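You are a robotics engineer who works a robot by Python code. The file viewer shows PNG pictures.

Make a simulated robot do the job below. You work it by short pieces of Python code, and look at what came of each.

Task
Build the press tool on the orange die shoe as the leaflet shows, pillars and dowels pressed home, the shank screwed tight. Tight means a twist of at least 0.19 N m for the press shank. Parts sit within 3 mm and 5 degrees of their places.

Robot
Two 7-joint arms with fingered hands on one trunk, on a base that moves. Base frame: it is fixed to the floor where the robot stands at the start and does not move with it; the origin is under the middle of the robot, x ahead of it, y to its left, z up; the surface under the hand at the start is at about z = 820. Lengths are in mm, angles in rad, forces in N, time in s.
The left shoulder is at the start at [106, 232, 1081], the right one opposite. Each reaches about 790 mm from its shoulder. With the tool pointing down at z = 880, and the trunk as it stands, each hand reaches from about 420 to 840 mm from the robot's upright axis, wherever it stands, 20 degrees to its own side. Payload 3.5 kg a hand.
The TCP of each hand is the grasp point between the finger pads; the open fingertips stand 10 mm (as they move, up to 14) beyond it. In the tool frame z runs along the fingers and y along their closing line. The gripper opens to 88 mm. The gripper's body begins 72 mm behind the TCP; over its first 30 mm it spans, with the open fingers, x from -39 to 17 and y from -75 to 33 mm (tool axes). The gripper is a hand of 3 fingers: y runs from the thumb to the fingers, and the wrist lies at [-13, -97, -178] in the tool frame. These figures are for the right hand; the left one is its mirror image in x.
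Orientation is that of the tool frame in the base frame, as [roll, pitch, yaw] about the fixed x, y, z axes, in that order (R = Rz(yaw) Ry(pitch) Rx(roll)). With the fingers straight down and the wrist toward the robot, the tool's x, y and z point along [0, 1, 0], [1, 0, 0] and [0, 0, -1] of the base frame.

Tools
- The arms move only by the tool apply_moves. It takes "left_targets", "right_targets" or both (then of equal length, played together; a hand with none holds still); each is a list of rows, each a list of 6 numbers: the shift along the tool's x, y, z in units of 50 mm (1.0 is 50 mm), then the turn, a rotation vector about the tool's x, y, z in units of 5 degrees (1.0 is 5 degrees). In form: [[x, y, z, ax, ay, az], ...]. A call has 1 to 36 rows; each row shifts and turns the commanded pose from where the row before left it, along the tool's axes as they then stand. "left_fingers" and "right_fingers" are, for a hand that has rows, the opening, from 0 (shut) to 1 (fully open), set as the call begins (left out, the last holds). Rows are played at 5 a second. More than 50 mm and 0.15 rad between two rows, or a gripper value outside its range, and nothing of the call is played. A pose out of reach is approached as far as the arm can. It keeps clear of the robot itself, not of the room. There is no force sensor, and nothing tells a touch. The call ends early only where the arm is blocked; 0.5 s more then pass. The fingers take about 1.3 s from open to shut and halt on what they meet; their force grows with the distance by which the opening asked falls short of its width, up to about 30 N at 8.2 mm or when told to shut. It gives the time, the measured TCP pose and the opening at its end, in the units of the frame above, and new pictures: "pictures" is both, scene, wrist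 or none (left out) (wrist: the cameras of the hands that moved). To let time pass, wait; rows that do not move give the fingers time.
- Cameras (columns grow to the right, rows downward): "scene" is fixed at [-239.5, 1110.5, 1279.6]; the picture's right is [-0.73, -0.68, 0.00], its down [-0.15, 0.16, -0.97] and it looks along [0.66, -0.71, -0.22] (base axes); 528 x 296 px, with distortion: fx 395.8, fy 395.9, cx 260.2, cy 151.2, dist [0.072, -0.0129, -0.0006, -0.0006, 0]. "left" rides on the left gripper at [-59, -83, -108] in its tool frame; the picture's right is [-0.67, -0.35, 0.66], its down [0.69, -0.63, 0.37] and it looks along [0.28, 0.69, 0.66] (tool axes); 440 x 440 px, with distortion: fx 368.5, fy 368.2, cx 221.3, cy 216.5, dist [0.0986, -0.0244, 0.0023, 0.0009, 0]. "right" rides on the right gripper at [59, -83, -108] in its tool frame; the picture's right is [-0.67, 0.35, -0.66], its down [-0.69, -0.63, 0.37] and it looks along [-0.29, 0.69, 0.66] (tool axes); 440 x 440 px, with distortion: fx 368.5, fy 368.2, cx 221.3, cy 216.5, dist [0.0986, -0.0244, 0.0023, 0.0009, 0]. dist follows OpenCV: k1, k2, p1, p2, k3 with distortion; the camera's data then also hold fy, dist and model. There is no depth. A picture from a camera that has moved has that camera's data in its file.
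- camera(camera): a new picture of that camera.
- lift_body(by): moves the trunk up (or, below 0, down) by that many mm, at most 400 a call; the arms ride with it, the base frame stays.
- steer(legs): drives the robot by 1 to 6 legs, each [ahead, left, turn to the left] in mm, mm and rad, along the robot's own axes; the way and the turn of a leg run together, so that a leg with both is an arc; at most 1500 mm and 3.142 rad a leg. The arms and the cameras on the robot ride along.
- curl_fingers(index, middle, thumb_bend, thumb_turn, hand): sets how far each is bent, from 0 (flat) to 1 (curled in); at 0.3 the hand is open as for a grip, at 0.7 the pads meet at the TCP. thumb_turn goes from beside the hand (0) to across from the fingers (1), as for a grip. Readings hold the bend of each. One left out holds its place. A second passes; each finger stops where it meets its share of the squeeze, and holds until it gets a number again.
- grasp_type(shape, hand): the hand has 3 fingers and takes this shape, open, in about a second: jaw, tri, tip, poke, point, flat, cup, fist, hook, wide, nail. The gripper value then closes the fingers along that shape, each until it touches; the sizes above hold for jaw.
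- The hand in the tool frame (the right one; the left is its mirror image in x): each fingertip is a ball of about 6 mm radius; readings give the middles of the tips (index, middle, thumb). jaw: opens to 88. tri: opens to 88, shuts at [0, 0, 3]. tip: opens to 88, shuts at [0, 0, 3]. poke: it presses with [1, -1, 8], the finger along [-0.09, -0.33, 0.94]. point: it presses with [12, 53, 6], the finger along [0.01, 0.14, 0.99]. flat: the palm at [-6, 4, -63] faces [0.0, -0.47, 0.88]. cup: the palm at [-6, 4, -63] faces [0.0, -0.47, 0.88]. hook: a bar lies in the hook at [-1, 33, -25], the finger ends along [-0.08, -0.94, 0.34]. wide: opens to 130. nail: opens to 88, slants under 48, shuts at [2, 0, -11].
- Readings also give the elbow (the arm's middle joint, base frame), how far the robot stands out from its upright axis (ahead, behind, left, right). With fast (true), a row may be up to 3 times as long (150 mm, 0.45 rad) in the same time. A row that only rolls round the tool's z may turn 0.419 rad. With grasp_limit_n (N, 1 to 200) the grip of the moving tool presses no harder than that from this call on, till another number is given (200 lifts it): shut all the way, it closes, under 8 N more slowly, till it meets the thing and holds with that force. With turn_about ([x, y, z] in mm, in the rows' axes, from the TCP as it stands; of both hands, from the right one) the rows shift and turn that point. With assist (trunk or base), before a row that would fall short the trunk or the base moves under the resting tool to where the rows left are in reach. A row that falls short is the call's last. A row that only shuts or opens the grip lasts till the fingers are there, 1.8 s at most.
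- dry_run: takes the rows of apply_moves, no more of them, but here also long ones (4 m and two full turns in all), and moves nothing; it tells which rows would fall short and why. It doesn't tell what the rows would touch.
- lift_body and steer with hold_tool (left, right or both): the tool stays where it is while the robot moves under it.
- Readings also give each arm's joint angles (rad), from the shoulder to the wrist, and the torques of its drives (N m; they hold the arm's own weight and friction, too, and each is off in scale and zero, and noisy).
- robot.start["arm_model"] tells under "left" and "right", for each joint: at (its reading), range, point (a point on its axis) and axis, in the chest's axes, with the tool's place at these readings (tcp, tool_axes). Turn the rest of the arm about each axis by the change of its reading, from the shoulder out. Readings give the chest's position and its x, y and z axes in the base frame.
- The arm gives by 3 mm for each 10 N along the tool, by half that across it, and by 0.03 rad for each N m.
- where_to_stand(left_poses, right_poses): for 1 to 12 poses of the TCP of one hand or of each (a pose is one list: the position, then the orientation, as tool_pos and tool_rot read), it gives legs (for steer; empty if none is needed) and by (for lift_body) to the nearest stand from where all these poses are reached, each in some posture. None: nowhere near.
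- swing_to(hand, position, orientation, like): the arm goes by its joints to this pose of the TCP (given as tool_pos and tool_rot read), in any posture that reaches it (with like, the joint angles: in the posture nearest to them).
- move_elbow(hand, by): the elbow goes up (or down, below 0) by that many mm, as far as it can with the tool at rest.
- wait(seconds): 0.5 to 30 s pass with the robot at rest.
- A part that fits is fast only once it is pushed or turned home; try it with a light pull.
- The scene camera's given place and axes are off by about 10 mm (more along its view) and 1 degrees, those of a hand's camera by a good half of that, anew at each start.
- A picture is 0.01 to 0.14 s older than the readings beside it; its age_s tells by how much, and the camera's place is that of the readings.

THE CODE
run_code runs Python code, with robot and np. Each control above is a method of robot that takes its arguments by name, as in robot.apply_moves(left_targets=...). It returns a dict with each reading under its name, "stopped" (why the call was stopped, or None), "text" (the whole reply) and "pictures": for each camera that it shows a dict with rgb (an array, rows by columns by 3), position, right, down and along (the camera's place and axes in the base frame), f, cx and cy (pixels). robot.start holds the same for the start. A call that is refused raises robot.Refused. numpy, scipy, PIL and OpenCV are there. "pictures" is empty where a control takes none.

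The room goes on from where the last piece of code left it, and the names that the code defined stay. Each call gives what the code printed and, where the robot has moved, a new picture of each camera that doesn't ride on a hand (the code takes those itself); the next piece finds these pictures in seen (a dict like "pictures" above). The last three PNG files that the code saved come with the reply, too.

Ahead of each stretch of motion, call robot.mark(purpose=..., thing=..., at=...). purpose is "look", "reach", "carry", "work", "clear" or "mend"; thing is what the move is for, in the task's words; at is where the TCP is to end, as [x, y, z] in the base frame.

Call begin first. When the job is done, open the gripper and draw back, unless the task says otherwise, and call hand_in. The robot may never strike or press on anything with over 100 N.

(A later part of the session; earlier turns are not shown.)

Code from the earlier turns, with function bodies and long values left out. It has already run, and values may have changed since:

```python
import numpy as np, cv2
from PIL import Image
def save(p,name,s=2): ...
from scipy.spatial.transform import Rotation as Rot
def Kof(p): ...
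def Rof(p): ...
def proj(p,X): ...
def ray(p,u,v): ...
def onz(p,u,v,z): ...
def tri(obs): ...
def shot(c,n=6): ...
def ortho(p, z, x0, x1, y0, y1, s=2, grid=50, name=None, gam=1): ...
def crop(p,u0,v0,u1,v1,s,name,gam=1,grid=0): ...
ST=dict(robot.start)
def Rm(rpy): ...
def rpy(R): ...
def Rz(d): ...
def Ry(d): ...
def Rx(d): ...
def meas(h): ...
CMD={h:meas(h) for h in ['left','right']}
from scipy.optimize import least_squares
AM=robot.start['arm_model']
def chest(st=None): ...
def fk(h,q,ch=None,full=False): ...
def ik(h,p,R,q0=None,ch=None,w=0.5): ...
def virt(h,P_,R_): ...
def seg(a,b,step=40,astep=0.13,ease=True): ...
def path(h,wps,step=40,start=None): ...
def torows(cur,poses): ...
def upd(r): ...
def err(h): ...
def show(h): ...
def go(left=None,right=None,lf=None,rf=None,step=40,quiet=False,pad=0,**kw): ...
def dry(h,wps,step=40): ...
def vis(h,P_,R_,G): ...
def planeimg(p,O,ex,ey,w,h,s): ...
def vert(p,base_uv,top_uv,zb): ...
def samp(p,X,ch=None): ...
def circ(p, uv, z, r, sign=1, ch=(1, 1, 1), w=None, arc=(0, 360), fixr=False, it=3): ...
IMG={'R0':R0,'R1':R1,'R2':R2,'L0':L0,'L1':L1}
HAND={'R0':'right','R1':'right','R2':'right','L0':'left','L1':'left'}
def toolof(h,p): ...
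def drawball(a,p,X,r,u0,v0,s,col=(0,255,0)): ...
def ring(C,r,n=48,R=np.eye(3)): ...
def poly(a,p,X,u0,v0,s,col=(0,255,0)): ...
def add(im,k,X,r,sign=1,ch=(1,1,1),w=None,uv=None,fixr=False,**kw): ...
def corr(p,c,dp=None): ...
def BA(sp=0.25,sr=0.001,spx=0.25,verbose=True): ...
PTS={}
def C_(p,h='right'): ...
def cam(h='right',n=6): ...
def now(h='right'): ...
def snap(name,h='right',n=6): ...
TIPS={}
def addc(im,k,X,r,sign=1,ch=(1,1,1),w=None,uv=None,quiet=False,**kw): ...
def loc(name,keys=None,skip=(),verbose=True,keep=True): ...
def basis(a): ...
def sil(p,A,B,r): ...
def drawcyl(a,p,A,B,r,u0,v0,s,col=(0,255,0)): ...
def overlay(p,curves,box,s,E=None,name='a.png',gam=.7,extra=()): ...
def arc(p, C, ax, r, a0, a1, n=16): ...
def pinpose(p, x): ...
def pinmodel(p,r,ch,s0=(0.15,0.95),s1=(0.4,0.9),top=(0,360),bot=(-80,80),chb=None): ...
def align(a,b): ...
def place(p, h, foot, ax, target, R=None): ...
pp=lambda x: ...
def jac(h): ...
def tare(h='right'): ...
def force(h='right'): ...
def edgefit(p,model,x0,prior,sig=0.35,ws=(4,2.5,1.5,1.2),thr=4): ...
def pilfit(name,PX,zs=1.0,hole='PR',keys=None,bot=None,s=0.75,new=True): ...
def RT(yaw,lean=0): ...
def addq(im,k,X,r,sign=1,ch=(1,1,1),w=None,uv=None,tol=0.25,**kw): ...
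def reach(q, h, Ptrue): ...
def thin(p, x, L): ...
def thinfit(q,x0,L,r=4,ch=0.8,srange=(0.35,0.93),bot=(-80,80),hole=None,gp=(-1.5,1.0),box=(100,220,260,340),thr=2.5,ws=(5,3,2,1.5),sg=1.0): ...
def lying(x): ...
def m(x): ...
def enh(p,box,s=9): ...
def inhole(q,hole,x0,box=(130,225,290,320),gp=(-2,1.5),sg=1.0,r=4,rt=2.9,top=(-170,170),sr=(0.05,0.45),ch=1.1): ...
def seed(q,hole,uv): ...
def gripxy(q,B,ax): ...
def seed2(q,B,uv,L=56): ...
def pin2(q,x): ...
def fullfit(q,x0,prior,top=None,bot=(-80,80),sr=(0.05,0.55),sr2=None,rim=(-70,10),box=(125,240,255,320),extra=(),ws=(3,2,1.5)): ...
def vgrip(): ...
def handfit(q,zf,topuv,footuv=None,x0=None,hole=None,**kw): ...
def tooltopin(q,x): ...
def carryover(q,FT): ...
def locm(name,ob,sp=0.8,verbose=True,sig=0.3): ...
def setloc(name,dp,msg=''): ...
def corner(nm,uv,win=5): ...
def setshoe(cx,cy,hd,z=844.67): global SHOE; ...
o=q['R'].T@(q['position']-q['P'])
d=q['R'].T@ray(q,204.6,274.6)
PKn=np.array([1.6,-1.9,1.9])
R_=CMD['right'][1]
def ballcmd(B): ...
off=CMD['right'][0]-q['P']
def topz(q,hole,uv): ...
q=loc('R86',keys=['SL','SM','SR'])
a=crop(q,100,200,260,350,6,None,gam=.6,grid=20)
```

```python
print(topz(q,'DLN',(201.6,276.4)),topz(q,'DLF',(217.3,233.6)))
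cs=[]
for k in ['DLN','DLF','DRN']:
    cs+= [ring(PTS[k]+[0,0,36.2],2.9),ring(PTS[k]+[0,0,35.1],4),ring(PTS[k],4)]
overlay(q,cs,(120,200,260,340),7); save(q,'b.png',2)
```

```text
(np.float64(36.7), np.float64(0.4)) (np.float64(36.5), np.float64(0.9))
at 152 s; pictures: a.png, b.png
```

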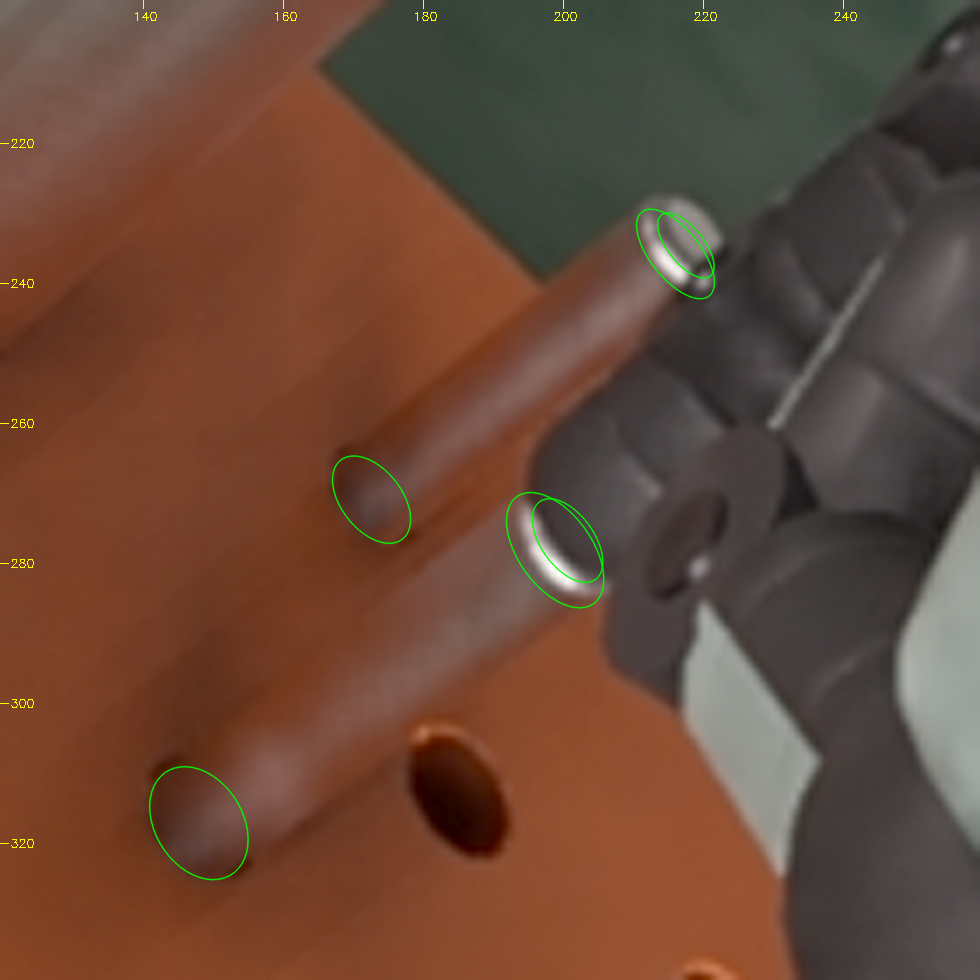

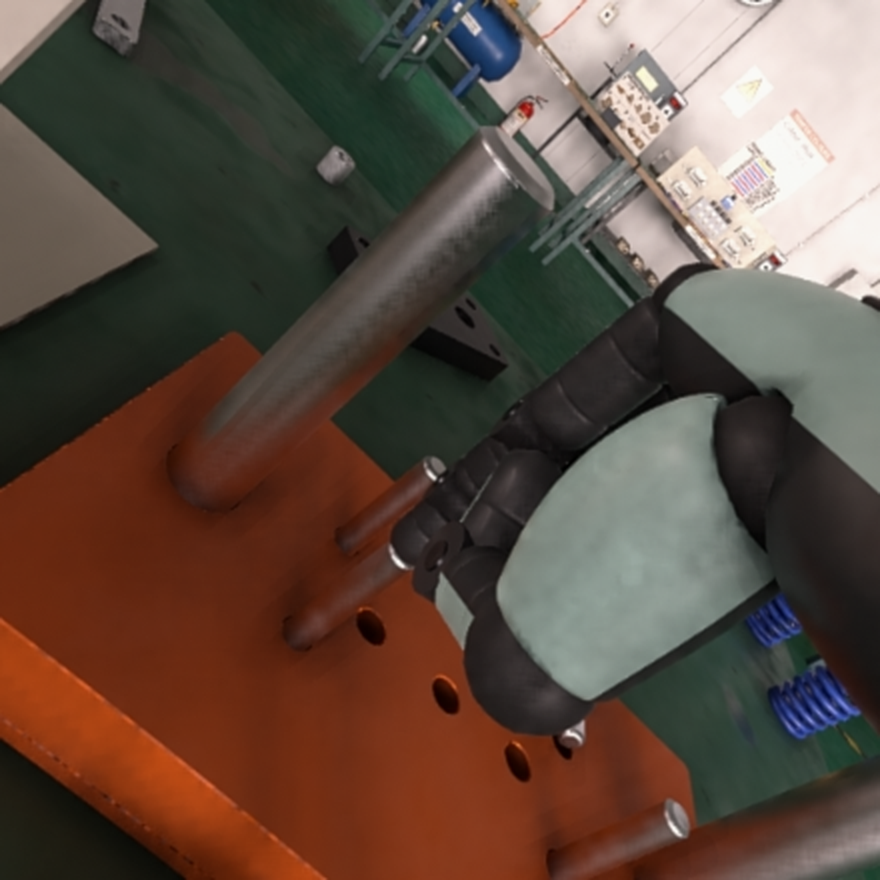

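```python
go(right=[(CMD['right'][0]+[0.3,-0.3,-3.0],None,3)],pad=1)
force()
snap('R87'); q=loc('R87',keys=['SL','SM','SR'])
cs=[]
for k in ['DLN','DLF','DRN']:
    cs+= [ring(PTS[k]+[0,0,36.2],2.9),ring(PTS[k]+[0,0,35.1],4),ring(PTS[k],4)]
overlay(q,cs,(120,200,260,340),7)
```

```text
right t 153.3 pos [664.   -8.7 886.3] err [-2.31  0.81  9.65] deg [ 0.08 -0.69 -0.03] w 0.0 q [ 1.95  0.65 -1.75  1.56 -2.77  1.23 -1.7 ]
["right joints allow a turn about the tool's z of: [1.571, -0.873]"]
force on thing ~ [  2.4   0.9 -23.5] dtau [-15.52  -3.89  -6.76   3.32   2.19   0.57  -0.41]
R87 tool [663.87  -7.55 885.5 ] err [-2.45  1.96  8.85] [ 0.03 -0.57 -0.12] tips [[2.0, -0.4, 3.0], [-8.0, -3.7, -39.0], [5.6, -3.2, -33.7]]
R87 loc ['SL', 'SM', 'SR'] rms 0.08 dp [ 0.8  -0.59  0.4 ] [-0.03 -0.07  0.02] P [664.78  -8.14 886.08] P-cmd [-1.53  1.37  9.43] [-0.   -0.64 -0.1 ]
at 153 s; pictures: scene, a.png
```

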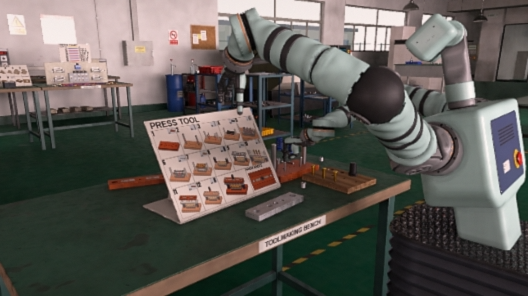

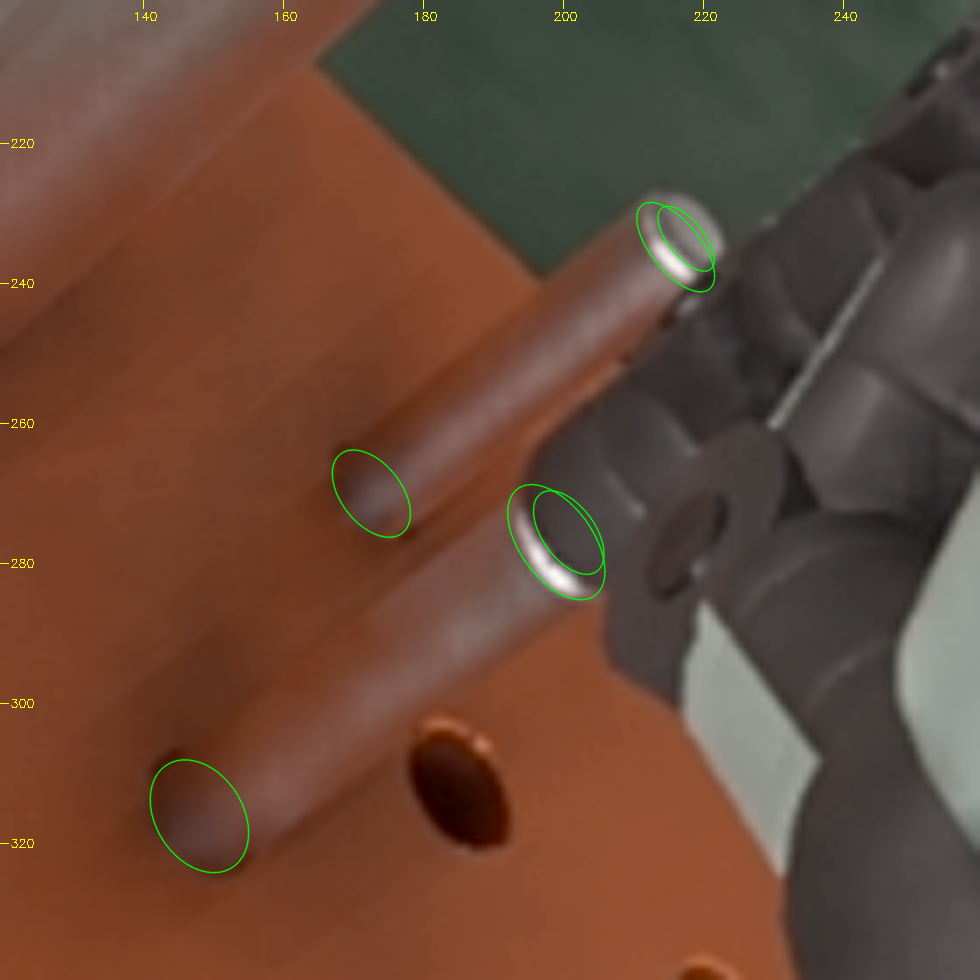

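```python
robot.mark(purpose='clear',thing='dowel (near left)',at=[672,-14,905])
p0=CMD['right'][0].copy()
go(right=[([665.5,-8.6,892],None,10),([672,-14,905],None,15)],pad=1)
snap('R88'); q=loc('R88',keys=['SL','SM','SR'])
cs=[]
for k in ['DLN','DLF','DRN']:
    cs+= [ring(PTS[k]+[0,0,36.],2.9),ring(PTS[k]+[0,0,34.9],4),ring(PTS[k],4)]
overlay(q,cs,(100,220,220,360),7); overlay(q,cs,(230,350,340,440),7,name='b.png'); save(q,'c.png',2)
```

```text
right t 154.6 pos [670.4 -13.3 904.6] err [-1.6  0.7 -0.4] deg [-0.1  -0.06 -0.17] w 0.0 q [ 1.98  0.68 -1.73  1.56 -2.71  1.22 -1.75]
["right joints allow a turn about the tool's z of: [1.571, -0.873]"]
R88 tool [671.66 -13.89 904.79] err [-0.34  0.11 -0.21] [-0.22 -0.1  -0.07] tips [[2.0, 0.2, 2.3], [-8.0, -3.7, -39.0], [5.6, -3.2, -33.7]]
R88 loc ['SL', 'SM', 'SR'] rms 0.02 dp [-0.3   0.39 -0.29] [ 0.05  0.04 -0.  ] P [671.3  -13.44 904.39] P-cmd [-0.7   0.56 -0.61] [-0.17 -0.06 -0.07]
at 155 s; pictures: scene, a.png, b.png, c.png
```

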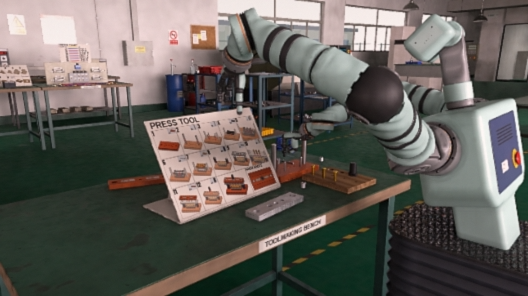

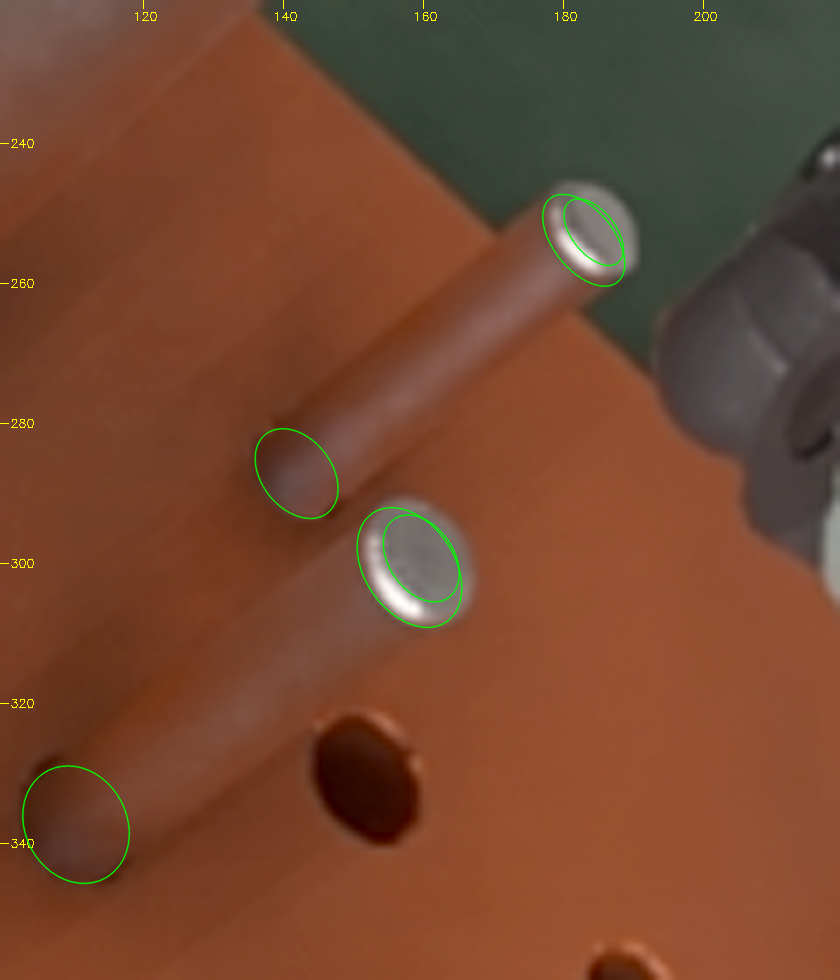

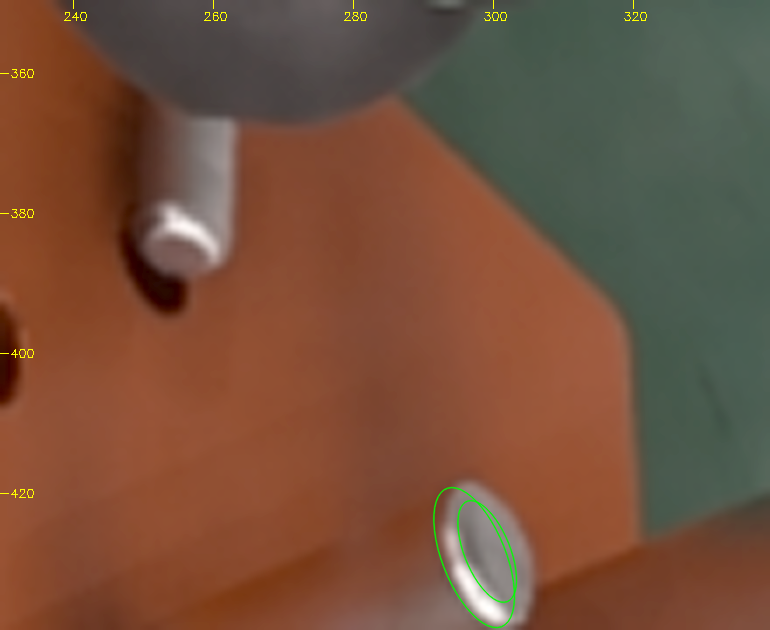

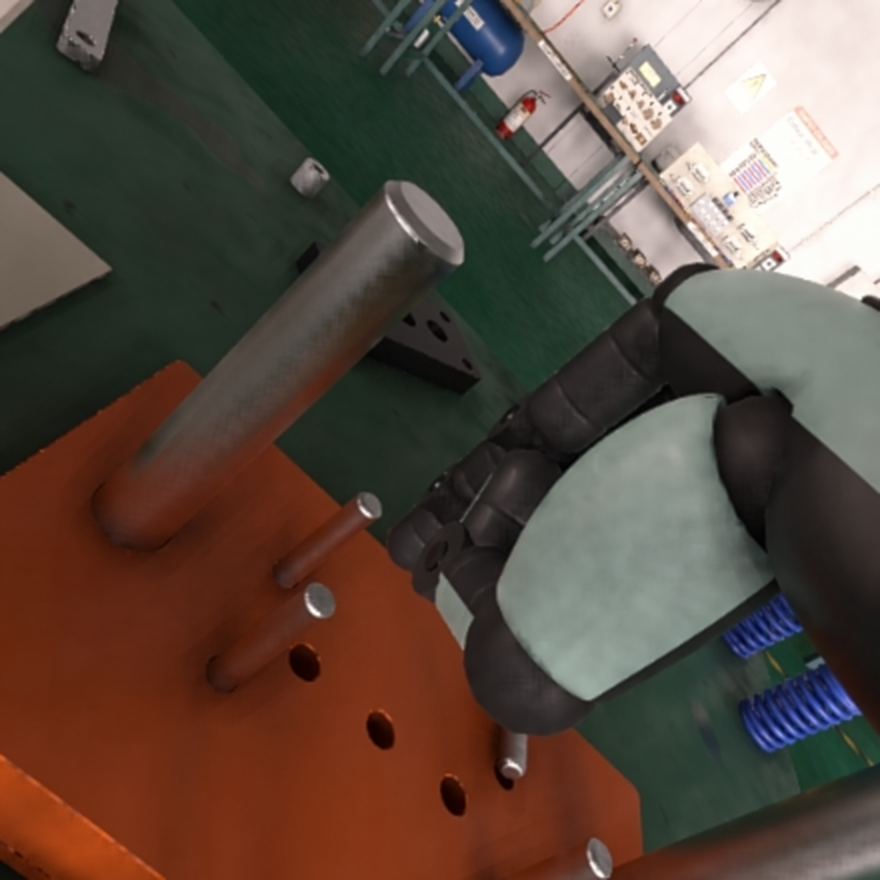

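```python
CH0=chest()
def chest_at(bx,by,th,dz=0):
    cp,cR=CH0; Rr=Rz(th); return Rr@(cp-[5,0,0])+[bx,by,dz], Rr@cR
def multi(h,p,R,ch,n=14,seed=0):
    rg=np.array(AM[h]['range']); rs=np.random.RandomState(seed); out=[]
    for i in range(n):
        q0=np.array(ST[h+'_joint angles']) if i==0 else np.r_[np.array([1.9,0.9,-1.4,1.5])+rs.randn(4)*0.4, rs.uniform(-2.6,2.6,3)]
        x,e=ik(h,p,R,q0,ch,w=0.3)
        if e<2 and not any(np.abs(x-o).max()<0.7 for o in out): out.append(x)
    return out
def marg(h,x): rg=np.array(AM[h]['range']); return np.minimum(x-rg[:,0],rg[:,1]-x).min()
print(CMD['right'][1], RT(90))
Rpick=lambda al,yaw=88: RT(yaw,-al)
print(Rpick(45)); print(RT(20,45))
for b in [(230,0,0),(230,-60,15),(250,-100,20),(230,60,0)]:
    ch=chest_at(*b); print('base',b)
    for nm,p,R in [('pick45',[745,-99,849],Rpick(45)),('pick30',[745,-99,849],Rpick(30)),('ins45',[697.6,-98.5,895],RT(30,45)),('ins45_0',[697.6,-98.5,895],RT(0,45))]:
        for x in multi('right',np.array(p,float),R,ch): print('  ',nm,x.round(2),'marg',marg('right',x).round(2),'elbow',fk('right',x,ch,True)[2][3].round())
```

```text
[[-0.02  0.95  0.31]
 [ 1.    0.    0.05]
 [ 0.05  0.31 -0.95]] [[-1.  0.  0.]
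 [ 0.  1.  0.]
 [ 0.  0. -1.]]
[[-0.71  0.03 -0.71]
 [ 0.02  1.    0.02]
 [ 0.71  0.   -0.71]]
[[-0.24  0.94  0.24]
 [ 0.66  0.34 -0.66]
 [-0.71  0.   -0.71]]
base (230, 0, 0)
   pick45 [ 1.84  0.63 -2.11  0.87 -2.55 -1.84 -0.54] marg 0.31 elbow [ 629. -282. 1088.]
   pick45 [ 1.34  0.55 -0.73  0.86  2.83 -2.3   0.18] marg 0.03 elbow [ 607. -301.  968.]
   pick45 [ 1.64  0.69 -1.58  0.87 -1.06  1.91  1.62] marg 0.84 elbow [ 622. -308. 1046.]
   pick30 [ 2.01  0.75 -2.23  1.19 -2.72 -1.4  -0.88] marg 0.14 elbow [ 617. -303. 1144.]
   pick30 [ 1.51  0.83 -1.24  1.2   2.81 -1.67 -0.3 ] marg 0.05 elbow [ 603. -356. 1033.]
   pick30 [ 1.56  0.84 -1.33  1.2  -1.25  1.62  1.82] marg 1.17 elbow [ 605. -356. 1045.]
   ins45 [ 2.45  0.58 -2.17  2.29 -2.68  1.61 -2.06] marg 0.19 elbow [ 577. -219. 1258.]
   ins45 [ 2.41  0.61 -2.12  2.29  1.44 -1.68  2.03] marg 0.23 elbow [ 583. -230. 1248.]
   ins45 [ 0.62 -0.21 -0.45  2.25  0.09 -2.3   0.19] marg 0.19 elbow [ 428. -143.  791.]
   ins45_0 [ 2.4   0.44 -2.08  1.98 -2.33  1.87 -2.09] marg 0.48 elbow [ 586. -180. 1237.]
   ins45_0 [ 2.81  0.06 -2.5   1.96 -1.66  1.1  -1.81] marg 0.07 elbow [ 490.  -61. 1283.]
   ins45_0 [ 2.5   0.38 -2.19  1.97  1.99 -1.69  2.17] marg 0.38 elbow [ 569. -156. 1255.]
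   ins45_0 [ 0.74 -0.37 -0.39  1.94 -0.25 -2.46  0.6 ] marg 0.03 elbow [440. -94. 820.]
base (230, -60, 15)
   pick45 [ 1.91  0.98 -2.22  1.28 -2.64 -1.49 -0.71] marg 0.22 elbow [ 676. -325. 1130.]
   pick45 [ 1.18  0.96 -0.86  1.28  2.83 -1.84  0.04] marg 0.03 elbow [ 651. -378.  981.]
   pick45 [ 1.5   1.07 -1.47  1.29 -0.95  1.58  1.9 ] marg 1.1 elbow [ 666. -374. 1055.]
   pick30 [ 2.09  1.04 -2.36  1.52 -2.78 -1.13 -0.97] marg 0.09 elbow [ 662. -336. 1175.]
   pick30 [ 1.32  1.14 -1.12  1.52  2.7  -1.44 -0.22] marg 0.17 elbow [ 647. -408. 1035.]
   pick30 [ 1.52  1.19 -1.44  1.53 -1.03  1.31  2.02] marg 0.99 elbow [ 653. -401. 1075.]
   ins45 [ 2.47  0.63 -2.22  2.36 -2.59  1.73 -1.96] marg 0.15 elbow [ 622. -198. 1264.]
   ins45 [ 2.55  0.57 -2.29  2.36  1.59 -1.61  2.24] marg 0.15 elbow [ 605. -180. 1279.]
   ins45 [ 1.83  0.86 -1.58  2.38  2.83  2.68 -2.96] marg 0.03 elbow [ 686. -288. 1114.]
   ins45 [ 0.56 -0.24 -0.4   2.33 -0.09 -2.35  0.23] marg 0.16 elbow [ 440. -147.  787.]
   ins45 [ 2.02  0.84 -1.78  2.38  1.81 -2.37  2.33] marg 0.14 elbow [ 677. -270. 1163.]
   ins45_0 [ 2.39  0.55 -2.13  2.06 -2.26  1.96 -2.  ] marg 0.43 elbow [ 631. -175. 1240.]
   ins45_0 [ 2.63  0.34 -2.39  2.05  2.14 -1.5   2.21] marg 0.17 elbow [ 572. -118. 1281.]
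   ins45_0 [ 0.7  -0.37 -0.29  2.02 -0.36 -2.54  0.66] marg 0.03 elbow [ 453. -102.  815.]
base (250, -100, 20)
   pick45 [ 2.07  0.97 -2.49  1.47 -2.46 -1.33 -0.91] marg 0.07 elbow [ 710. -320. 1167.]
   pick45 [ 1.17  1.1  -0.98  1.48  2.82 -1.57 -0.04] marg 0.04 elbow [ 688. -415. 1002.]
   pick45 [ 1.49  1.18 -1.49  1.48 -0.86  1.38  2.03] marg 0.97 elbow [ 700. -405. 1065.]
   pick30 [ 2.15  1.1  -2.42  1.68 -2.79 -0.96 -1.02] marg 0.07 elbow [ 695. -355. 1189.]
   pick30 [ 1.3   1.24 -1.15  1.69  2.64 -1.26 -0.2 ] marg 0.22 elbow [ 684. -435. 1047.]
   pick30 [ 0.88  0.89 -0.38  1.67  2.38 -1.84  0.27] marg 0.48 elbow [ 659. -408.  922.]
   pick30 [ 1.54  1.28 -1.5   1.69 -0.96  1.12  2.15] marg 0.82 elbow [ 690. -425. 1088.]
   ins45 [ 2.48  0.58 -2.17  2.36 -2.49  1.8  -1.92] marg 0.15 elbow [ 646. -186. 1263.]
   ins45 [ 2.92  0.09 -2.54  2.34 -2.03  0.96 -1.4 ] marg 0.03 elbow [ 494.  -84. 1308.]
   ins45 [ 2.65  0.43 -2.32  2.35  1.71 -1.5   2.3 ] marg 0.16 elbow [ 598. -150. 1294.]
   ins45 [ 1.89  0.78 -1.63  2.38  2.83  2.83 -2.92] marg 0.03 elbow [ 721. -260. 1126.]
   ins45 [ 0.52 -0.3  -0.47  2.33 -0.22 -2.38  0.28] marg 0.1 elbow [ 448. -159.  788.]
   ins45 [ 2.16  0.73 -1.88  2.37  1.94 -2.3   2.49] marg 0.14 elbow [ 700. -233. 1193.]
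   ins45_0 [ 2.38  0.53 -2.1   2.06 -2.2   2.02 -1.96] marg 0.46 elbow [ 658. -171. 1238.]
   ins45_0 [ 2.67  0.28 -2.4   2.04  2.27 -1.47  2.22] marg 0.16 elbow [ 576. -112. 1284.]
   ins45_0 [ 0.69 -0.37 -0.34  2.02 -0.25 -2.76  0.88] marg 0.03 elbow [ 473. -122.  814.]
base (230, 60, 0)
   pick45 [ 1.82  0.73 -2.14  0.87 -2.52 -1.95 -0.57] marg 0.34 elbow [ 622. -252. 1090.]
   pick45 [ 1.6   0.79 -1.56  0.87 -1.16  2.03  1.49] marg 0.83 elbow [ 612. -280. 1046.]
   pick30 [ 2.    0.85 -2.27  1.19 -2.72 -1.5  -0.92] marg 0.14 elbow [ 607. -274. 1145.]
   pick30 [ 1.42  0.92 -1.13  1.2   2.83 -1.81 -0.29] marg 0.03 elbow [ 586. -327. 1025.]
   pick30 [ 1.55  0.96 -1.39  1.2  -1.22  1.69  1.68] marg 1.17 elbow [ 590. -326. 1055.]
   ins45 [ 2.46  0.75 -2.29  2.41 -2.83  1.58 -2.05] marg 0.03 elbow [ 569. -213. 1263.]
   ins45 [ 2.39  0.81 -2.22  2.41  1.27 -1.66  2.  ] marg 0.1 elbow [ 575. -232. 1248.]
   ins45 [ 0.6  -0.07 -0.33  2.38  0.3  -2.36  0.18] marg 0.13 elbow [ 433. -127.  783.]
   ins45 [ 1.58  0.98 -1.36  2.42  1.44 -2.38  1.8 ] marg 0.09 elbow [ 589. -329. 1066.]
   ins45_0 [ 2.41  0.6  -2.18  2.13 -2.41  1.81 -2.04] marg 0.38 elbow [ 584. -168. 1248.]
   ins45_0 [ 2.56  0.47 -2.34  2.13  1.84 -1.54  2.17] marg 0.23 elbow [ 560. -124. 1276.]
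   ins45_0 [ 0.68 -0.3  -0.3   2.1  -0.24 -2.38  0.42] marg 0.11 elbow [438. -59. 806.]
   ins45_0 [ 2.11  0.74 -1.86  2.14  1.97 -2.3   2.39] marg 0.37 elbow [ 610. -227. 1179.]
at 155 s; pictures: none, as the robot has not moved
```

```python
from scipy.spatial.transform import Slerp
def follow(h,q0,poses,ch,n=8):
    qs=[np.array(q0)]; worst=0
    for (pa,Ra),(pb,Rb) in zip(poses[:-1],poses[1:]):
        sl=Slerp([0,1],Rot.from_matrix([Ra,Rb]))
        for t in np.linspace(0,1,n+1)[1:]:
            x,e=ik(h,np.array(pa)*(1-t)+np.array(pb)*t,sl(t).as_matrix(),qs[-1],ch,w=3); qs.append(x); worst=max(worst,e)
    return np.array(qs),worst
for b in [(230,0,0),(200,-60,15),(230,-60,15),(250,0,0)]:
    ch=chest_at(*b); print('base',b)
    for nm,Rp,Ris in [('O1',RT(88,-45),[RT(60,45),RT(45,45),RT(0,45)]),('O2',RT(-92,45),[RT(-120,-45),RT(-135,-45)])]:
        for x in multi('right',np.array([745,-99,849.]),Rp,ch):
            for Ri in Ris:
                qs,w=follow('right',x,[([745,-99,849],Rp),([745,-99,930],Rp),([697,-98,930],Ri),([697,-98,895],Ri)],ch,6)
                print('  ',nm,x.round(2),'->',qs[-1].round(2),'worst',round(w,1),'marg',min(marg('right',y) for y in qs).round(2))
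```

```text
base (230, 0, 0)
   O1 [ 1.84  0.63 -2.11  0.87 -2.55 -1.84 -0.54] -> [ 2.43  0.9  -2.17  2.4  -2.83  1.18 -2.33] worst 34.8 marg 0.03
   O1 [ 1.84  0.63 -2.11  0.87 -2.55 -1.84 -0.54] -> [ 2.7   0.43 -2.47  2.39 -2.83  1.2  -1.66] worst 50.6 marg 0.03
   O1 [ 1.84  0.63 -2.11  0.87 -2.55 -1.84 -0.54] -> [ 2.8   0.06 -2.49  1.96 -1.67  1.11 -1.81] worst 106.4 marg 0.03
   O1 [ 1.34  0.55 -0.73  0.86  2.83 -2.3   0.18] -> [ 0.8   0.51 -0.55  2.45  0.96 -2.17  0.49] worst 18.6 marg 0.03
   O1 [ 1.34  0.55 -0.73  0.86  2.83 -2.3   0.18] -> [ 1.03  0.59 -0.8   2.39  1.15 -2.53  1.15] worst 18.6 marg 0.03
   O1 [ 1.34  0.55 -0.73  0.86  2.83 -2.3   0.18] -> [ 2.01  0.57 -1.69  1.99  2.18 -2.58  2.56] worst 18.6 marg 0.03
   O1 [ 1.64  0.69 -1.58  0.87 -1.06  1.91  1.62] -> [ 1.42  1.14 -1.05  2.41 -2.83  1.55  2.97] worst 54.6 marg 0.03
   O1 [ 1.64  0.69 -1.58  0.87 -1.06  1.91  1.62] -> [ 1.55  1.06 -1.08  2.31 -2.83  1.84  2.97] worst 88.3 marg 0.03
   O1 [ 1.64  0.69 -1.58  0.87 -1.06  1.91  1.62] -> [ 2.11  0.49 -1.62  1.5  -2.83  2.61  2.97] worst 155.1 marg 0.03
base (200, -60, 15)
   O1 [ 1.85  0.91 -2.16  1.08 -2.6  -1.64 -0.63] -> [ 2.65  0.74 -2.5   2.43 -2.83  1.18 -1.93] worst 80.8 marg 0.03
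   O1 [ 1.85  0.91 -2.16  1.08 -2.6  -1.64 -0.63] -> [ 2.49  0.74 -2.35  2.41 -2.82  1.52 -2.  ] worst 37.4 marg 0.03
   O1 [ 1.85  0.91 -2.16  1.08 -2.6  -1.64 -0.63] -> [ 2.12 -0.16 -2.54  0.35 -2.83 -2.83  2.09] worst 224.2 marg 0.03
   O1 [ 1.21  0.85 -0.77  1.07  2.83 -2.03  0.09] -> [ 0.62  0.25 -0.3   2.48  0.79 -2.36  0.32] worst 5.1 marg 0.03
   O1 [ 1.21  0.85 -0.77  1.07  2.83 -2.03  0.09] -> [ 1.14  0.83 -0.9   2.42  1.45 -2.72  1.63] worst 5.1 marg 0.03
   O1 [ 1.21  0.85 -0.77  1.07  2.83 -2.03  0.09] -> [ 2.02  0.72 -1.76  1.98  2.3  -2.6   2.68] worst 5.1 marg 0.03
   O1 [ 1.5   0.98 -1.43  1.08 -1.04  1.74  1.81] -> [ 1.29  1.29 -0.9   2.43 -2.83  1.68  2.97] worst 67.3 marg 0.03
   O1 [ 1.5   0.98 -1.43  1.08 -1.04  1.74  1.81] -> [ 1.49  1.21 -1.    2.32 -2.83  1.96  2.97] worst 100.7 marg 0.03
   O1 [ 1.5   0.98 -1.43  1.08 -1.04  1.74  1.81] -> [ 2.12  0.59 -1.74  1.45 -2.83  2.72  2.97] worst 147.7 marg 0.03
   O2 [ 1.95  0.35 -2.44  0.67 -1.9   2.83 -2.47] -> [ 2.1   0.57 -1.91  1.77 -2.38  2.54 -0.05] worst 9.9 marg 0.03
   O2 [ 1.95  0.35 -2.44  0.67 -1.9   2.83 -2.47] -> [ 2.06  0.55 -1.9   1.58 -2.32  2.65 -0.05] worst 9.9 marg 0.03
   O2 [ 1.93 -0.11  2.32  0.67 -1.25 -2.83  2.66] -> [ 2.39 -0.37  2.54  1.36 -2.3  -1.53  2.97] worst 136.4 marg 0.03
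   O2 [ 1.93 -0.11  2.32  0.67 -1.25 -2.83  2.66] -> [ 2.43 -0.37  2.54  1.51 -2.22 -1.54  2.97] worst 131.7 marg 0.03
base (230, -60, 15)
   O1 [ 1.91  0.98 -2.22  1.28 -2.64 -1.49 -0.71] -> [ 2.73  0.55 -2.54  2.48 -2.83  1.18 -1.71] worst 39.1 marg 0.03
   O1 [ 1.91  0.98 -2.22  1.28 -2.64 -1.49 -0.71] -> [ 2.74  0.41 -2.54  2.48 -2.69  1.26 -1.54] worst 50.7 marg 0.03
   O1 [ 1.91  0.98 -2.22  1.28 -2.64 -1.49 -0.71] -> [ 2.19 -0.21 -2.54  0.55 -2.83 -2.83  2.26] worst 235.3 marg 0.03
   O1 [ 1.18  0.96 -0.86  1.28  2.83 -1.84  0.04] -> [ 0.45 -0.37 -0.19  2.48  0.21 -2.1  -0.45] worst 20.9 marg 0.03
   O1 [ 1.18  0.96 -0.86  1.28  2.83 -1.84  0.04] -> [ 1.35  0.88 -1.14  2.48  1.7  -2.83  2.02] worst 8.0 marg 0.03
   O1 [ 1.18  0.96 -0.86  1.28  2.83 -1.84  0.04] -> [ 2.1   0.68 -1.82  2.07  2.35 -2.52  2.74] worst 0.4 marg 0.03
   O1 [ 1.5   1.07 -1.47  1.29 -0.95  1.58  1.9 ] -> [ 1.32  1.27 -0.89  2.48 -2.83  1.76  2.97] worst 76.1 marg 0.03
   O1 [ 1.5   1.07 -1.47  1.29 -0.95  1.58  1.9 ] -> [ 1.48  1.23 -0.95  2.42 -2.83  2.05  2.97] worst 108.6 marg 0.03
   O1 [ 1.5   1.07 -1.47  1.29 -0.95  1.58  1.9 ] -> [ 2.17  0.58 -1.75  1.55 -2.83  2.83  2.97] worst 189.9 marg 0.03
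   O2 [ 1.95  0.51 -2.15  0.96 -1.95  2.71 -2.12] -> [ 2.02  0.59 -1.79  1.86 -2.6   2.79 -0.14] worst 0.1 marg 0.03
   O2 [ 1.95  0.51 -2.15  0.96 -1.95  2.71 -2.12] -> [ 2.01  0.57 -1.8   1.69 -2.44  2.8  -0.05] worst 0.1 marg 0.03
   O2 [ 1.88 -0.33  1.97  0.96 -1.   -2.83  2.45] -> [ 2.41 -0.37  2.54  1.39 -2.26 -1.58  2.97] worst 159.5 marg 0.03
   O2 [ 1.88 -0.33  1.97  0.96 -1.   -2.83  2.45] -> [ 2.45 -0.37  2.54  1.54 -2.19 -1.58  2.97] worst 149.5 marg 0.03
   O2 [ 1.91  0.53 -2.04  0.96 -2.74 -2.83 -2.8 ] -> [ 2.23  0.42 -1.92  1.68 -2.83 -2.83 -0.81] worst 96.6 marg 0.03
   O2 [ 1.91  0.53 -2.04  0.96 -2.74 -2.83 -2.8 ] -> [ 2.15  0.45 -1.93  1.55 -2.83 -2.83 -0.74] worst 57.2 marg 0.03
base (250, 0, 0)
   O1 [ 1.89  0.69 -2.15  1.05 -2.59 -1.71 -0.62] -> [ 2.52  0.83 -2.22  2.46 -2.83  1.21 -2.22] worst 37.5 marg 0.03
   O1 [ 1.89  0.69 -2.15  1.05 -2.59 -1.71 -0.62] -> [ 2.74  0.39 -2.45  2.45 -2.83  1.23 -1.6 ] worst 54.6 marg 0.03
   O1 [ 1.89  0.69 -2.15  1.05 -2.59 -1.71 -0.62] -> [ 2.78  0.13 -2.4   2.02 -1.78  1.24 -1.78] worst 108.8 marg 0.03
   O1 [ 1.3   0.64 -0.8   1.04  2.83 -2.17  0.16] -> [ 0.43 -0.37 -0.25  2.48  0.43 -2.14 -0.51] worst 16.7 marg 0.03
   O1 [ 1.3   0.64 -0.8   1.04  2.83 -2.17  0.16] -> [ 1.14  0.67 -0.93  2.46  1.31 -2.62  1.4 ] worst 16.7 marg 0.03
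   O1 [ 1.3   0.64 -0.8   1.04  2.83 -2.17  0.16] -> [ 2.07  0.56 -1.74  2.05  2.22 -2.53  2.61] worst 16.7 marg 0.03
   O1 [ 1.69  0.77 -1.7   1.05 -0.9   1.76  1.67] -> [ 1.41  1.15 -1.02  2.47 -2.83  1.6   2.97] worst 59.7 marg 0.03
   O1 [ 1.69  0.77 -1.7   1.05 -0.9   1.76  1.67] -> [ 1.54  1.07 -1.04  2.38 -2.83  1.89  2.97] worst 93.4 marg 0.03
   O1 [ 1.69  0.77 -1.7   1.05 -0.9   1.76  1.67] -> [ 2.14  0.5  -1.61  1.57 -2.83  2.67  2.97] worst 163.1 marg 0.03
   O2 [ 2.    0.2  -2.29  0.74 -2.    2.8  -2.42] -> [ 2.16  0.41 -1.86  1.84 -2.38  2.49 -0.02] worst 1.9 marg 0.03
   O2 [ 2.    0.2  -2.29  0.74 -2.    2.8  -2.42] -> [ 2.13  0.38 -1.86  1.66 -2.3   2.59 -0.02] worst 1.9 marg 0.03
   O2 [ 1.98 -0.37  2.19  0.74 -1.24 -2.75  2.47] -> [ 2.36 -0.37  2.54  1.07 -2.22 -1.73  2.97] worst 194.5 marg 0.03
   O2 [ 1.98 -0.37  2.19  0.74 -1.24 -2.75  2.47] -> [ 2.42 -0.37  2.54  1.26 -2.17 -1.7   2.97] worst 183.3 marg 0.03
at 155 s; pictures: none, as the robot has not moved
```

```python
s=shot('scene',4)
a=crop(s,300,120,528,296,5,None,gam=.55,grid=20)
for z,c in [(600,(255,0,0)),(700,(0,255,0)),(800,(0,255,255))]:
    poly(a,s,ring(np.array([5,0,z]),234,60),300,120,5,c)
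poly(a,s,np.array([[335,y,820] for y in np.linspace(-350,600,20)]),300,120,5,(255,255,0))
Image.fromarray(a).save('a.png')
print(robot.start['text'][:1500])
for nm in IMG:
    if HAND[nm]=='right' and TIPS[nm][1][1]>20 and TIPS[nm][0][1]<20: print(nm,TIPS[nm].tolist())
```

```text
t: 0.0
left_tool_pos: [563.3, 112.3, 1145.2]
left_tool_rot: [-3.14, 0.0, 1.572]
left_gripper_width: 87.6
left_shape: jaw
left_bend: [0.3, 0.3, 0.3, 0.97]
left_fingertips: [[-5.0, 49.0, 1.5], [9.2, 49.7, 3.1], [0.1, -50.0, 1.5]]
left_joint angles: [2.032, 0.984, -0.974, 1.635, 2.112, -2.159, 1.813]
left_joint torques: [11.07, 2.39, 5.19, -1.08, -0.31, 0.11, -0.07]
left_elbow: [354.5, 358.6, 1193.3]
right_tool_pos: [479.0, -291.3, 1154.5]
right_tool_rot: [-3.14, -0.003, 1.572]
right_gripper_width: 87.5
right_shape: jaw
right_bend: [0.3, 0.3, 0.3, 0.97]
right_fingertips: [[5.5, 49.0, 1.8], [-9.7, 50.2, 3.0], [0.4, -50.4, 0.2]]
right_joint angles: [1.859, 1.609, -0.808, 1.939, -2.189, 2.047, -3.009]
right_joint torques: [9.91, 1.76, 4.6, -2.02, -0.17, -0.28, 0.08]
right_elbow: [225.2, -492.9, 1180.3]
trunk travel left (down, up): [-150.0, 305.0]
robot x, y, heading: [4.9, 0.4, -0.001]
stands out: [626.0, 234.0, 429.0, 559.0]
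chest position: [48.1, -0.5, 1066.5]
chest axes: [[0.9694, 0.0002, -0.2456], [0.0, 1.0, 0.0007], [0.2456, -0.0007, 0.9694]]
Traceback (most recent call last):
  File "code122", line 9, in <module>
    if HAND[nm]=='right' and TIPS[nm][1][1]>20 and TIPS[nm][0][1]<20: print(nm,TIPS[nm].tolist())
                             ~~~~^^^^
KeyError: 'R0'
at 155 s; pictures: a.png
```

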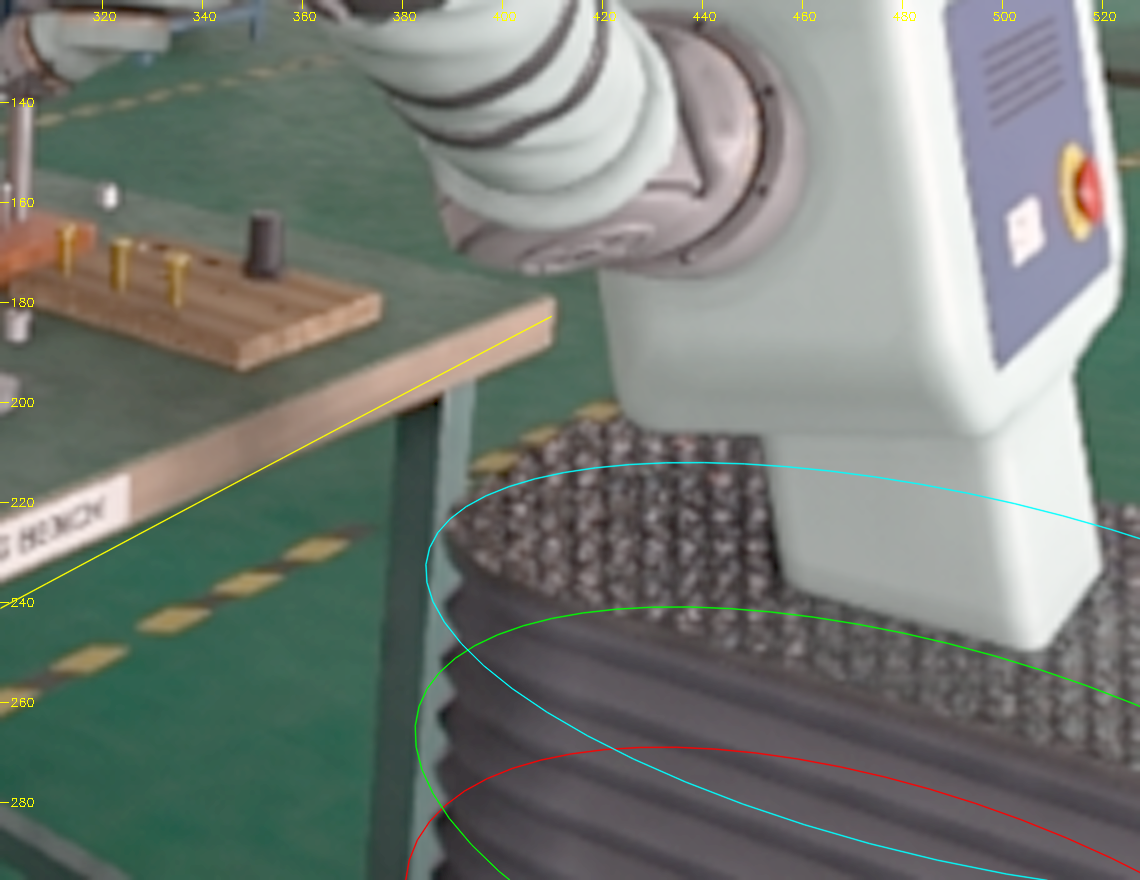

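```python
s=shot('scene',10); IMG['S1']=s
crop(s,240,120,400,210,8,'a.png',gam=.7,grid=10)
crop(s,370,180,528,296,8,'b.png',gam=.5,grid=10)
for k,X in [('PLtop',PTS['PL']+[0,0,104.5]),('PRtop',PTS['PR']+[0,0,104.5]),('P3',PTS['P3']),('P2',PTS['P2']),('P1',[470,-44.6,874.5]),('shank',[459,-148,880]),('bush',[535,35,830]),('bush2',[705,-293,830])]: print(k,proj(s,X))
print(robot.where_to_stand(right_poses=[[927,-5,830,*rpy(RT(0))]])['text'][:600])
print(robot.where_to_stand(right_poses=[[745,-99,849,*rpy(RT(88,-45))]])['text'][:600])
print(robot.where_to_stand(right_poses=[[990,85,830,*rpy(RT(0))],[681,-52,860,*rpy(RT(0))]])['text'][:600])
print(robot.where_to_stand(right_poses=[[1400,0,830,*rpy(RT(0))]])['text'][:600])
```

```text
PLtop [[274.79 152.32]]
PRtop [[304.8  145.64]]
P3 [[314.17 173.1 ]]
P2 [[324.86 175.99]]
P1 [[336.1  179.04]]
shank [[354.22 172.16]]
bush [[307.05 192.44]]
bush2 [[320.19 165.89]]
legs: [[225.0, 75.0, 0.0], [0.0, 0.0, 0.262]]
by: 0.0
legs: [[225.0, 0.0, 0.0], [0.0, 0.0, 0.524]]
by: 0.0
legs: [[300.0, 300.0, 0.0]]
by: 0.0
legs: [[1200.0, -450.0, 0.0], [0.0, 0.0, 1.047]]
by: -100.0
at 155 s; pictures: scene, a.png, b.png
```

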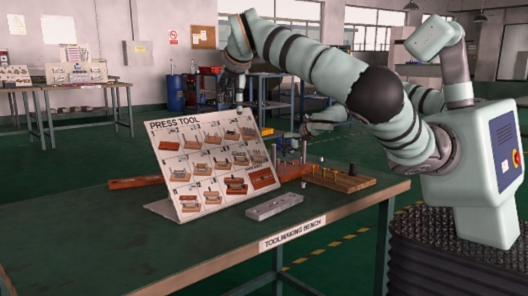

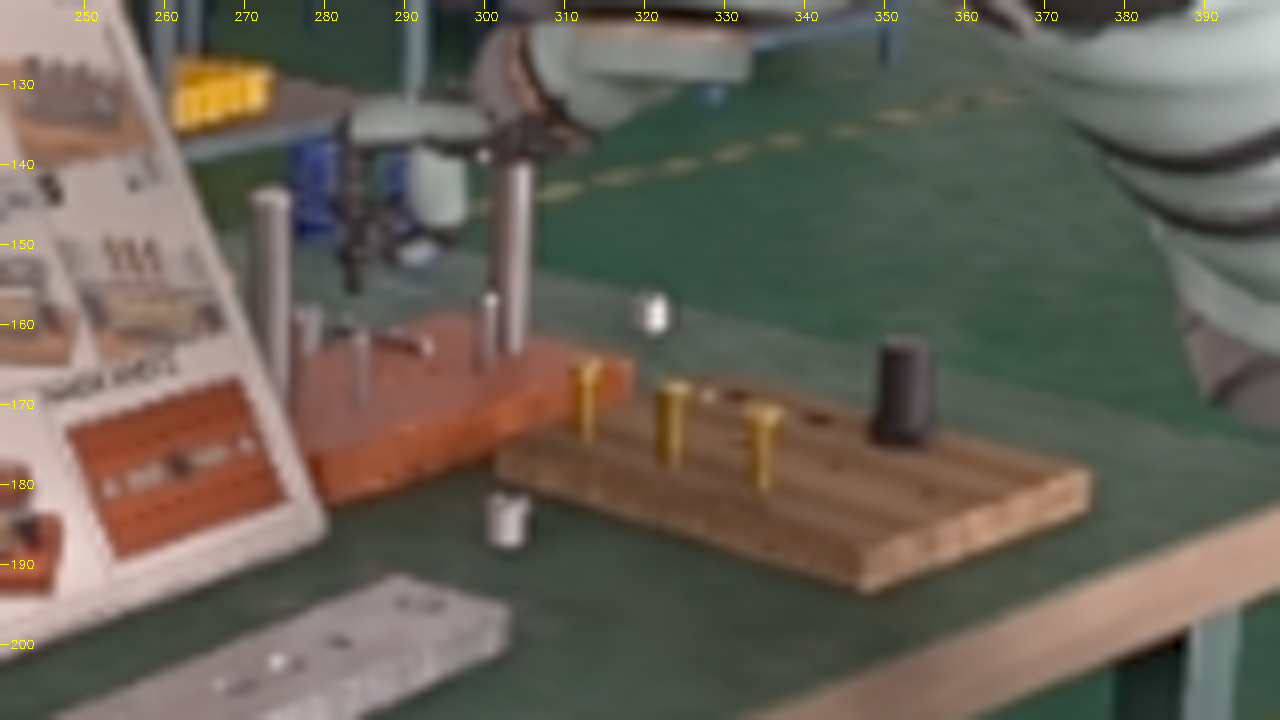

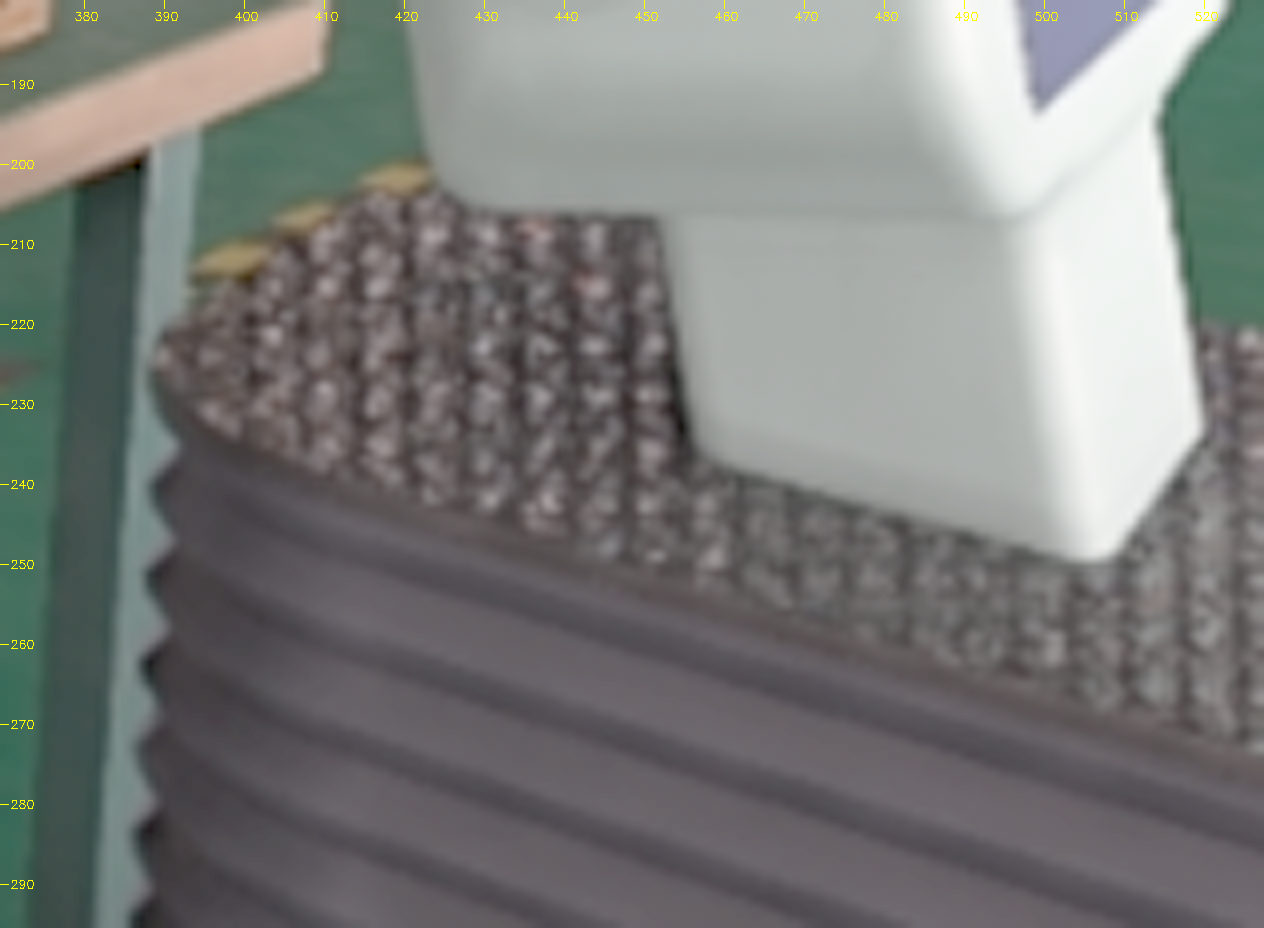

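```python
X=[PTS['PL']+[0,0,104.5],PTS['PR']+[0,0,104.5],PTS['P3'],PTS['P2'],[470,-44.6,874.5],PTS['DRN']+[0,0,36.3],PTS['DLN']+[0,0,36.3],PTS['DLF']+[0,0,36.3]]
U=np.array([(273.3,143.7),(303.7,137.5),(312.7,164.8),(323.7,167.6),(335,170.7),(300.7,156.3),(284.5,160.7),(278.5,158)])
f=lambda d:np.r_[(proj(corr(s,np.zeros(6),d),X)-U).ravel()/0.4,d[:3]/10,d[3:]/0.02]
r_=least_squares(f,np.zeros(6),x_scale=[10,10,10,.01,.01,.01]); SDP=r_.x; print(SDP[:3],np.degrees(SDP[3:]),(r_.fun[:16]*.4).round(1))
sc=corr(s,np.zeros(6),SDP)
for z in [700,740,760,780,800,820]:
    print(z,[onz(sc,*uv,z)[:2].round() .tolist() for uv in [(420,241),(520,272),(524,220.5),(389,224),(400,213),(416,203),(457,237),(507,250),(520,234)]])
print('bench',[onz(sc,*uv,820.5)[:2].round().tolist() for uv in [(410,179),(335,208),(330,156),(300,150)]])
crop(s,0,130,260,296,5,'a.png',gam=.6,grid=20)
crop(s,240,170,420,296,6,'b.png',gam=.45,grid=20)
```

```text
[-3.73  0.   -1.44] [0.64 1.05 0.06] [ 0.6 -0.   0.3 -0.3  0.4 -0.2 -0.  -0.1 -0.2 -0.1 -0.2  0.1  0.2 -0.1 -1.   0.6]
700 [[172.0, -79.0], [-87.0, -88.0], [-22.0, -491.0], [298.0, -130.0], [312.0, -250.0], [311.0, -391.0], [99.0, -190.0], [-33.0, -203.0], [-36.0, -356.0]]
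740 [[143.0, 4.0], [-98.0, -5.0], [-37.0, -380.0], [260.0, -45.0], [274.0, -156.0], [272.0, -287.0], [76.0, -100.0], [-48.0, -112.0], [-50.0, -255.0]]
760 [[129.0, 45.0], [-103.0, 37.0], [-45.0, -324.0], [241.0, -2.0], [255.0, -109.0], [253.0, -235.0], [64.0, -55.0], [-55.0, -67.0], [-57.0, -204.0]]
780 [[114.0, 86.0], [-109.0, 78.0], [-52.0, -269.0], [223.0, 41.0], [235.0, -62.0], [234.0, -183.0], [52.0, -10.0], [-62.0, -21.0], [-65.0, -153.0]]
800 [[100.0, 127.0], [-114.0, 120.0], [-60.0, -214.0], [204.0, 84.0], [216.0, -15.0], [215.0, -131.0], [40.0, 35.0], [-70.0, 24.0], [-72.0, -103.0]]
820 [[86.0, 168.0], [-120.0, 161.0], [-68.0, -158.0], [185.0, 127.0], [197.0, 32.0], [196.0, -79.0], [28.0, 80.0], [-77.0, 69.0], [-79.0, -52.0]]
bench [[308.0, -302.0], [353.0, 133.0], [706.0, -379.0], [872.0, -375.0]]
at 155 s; pictures: a.png, b.png
```

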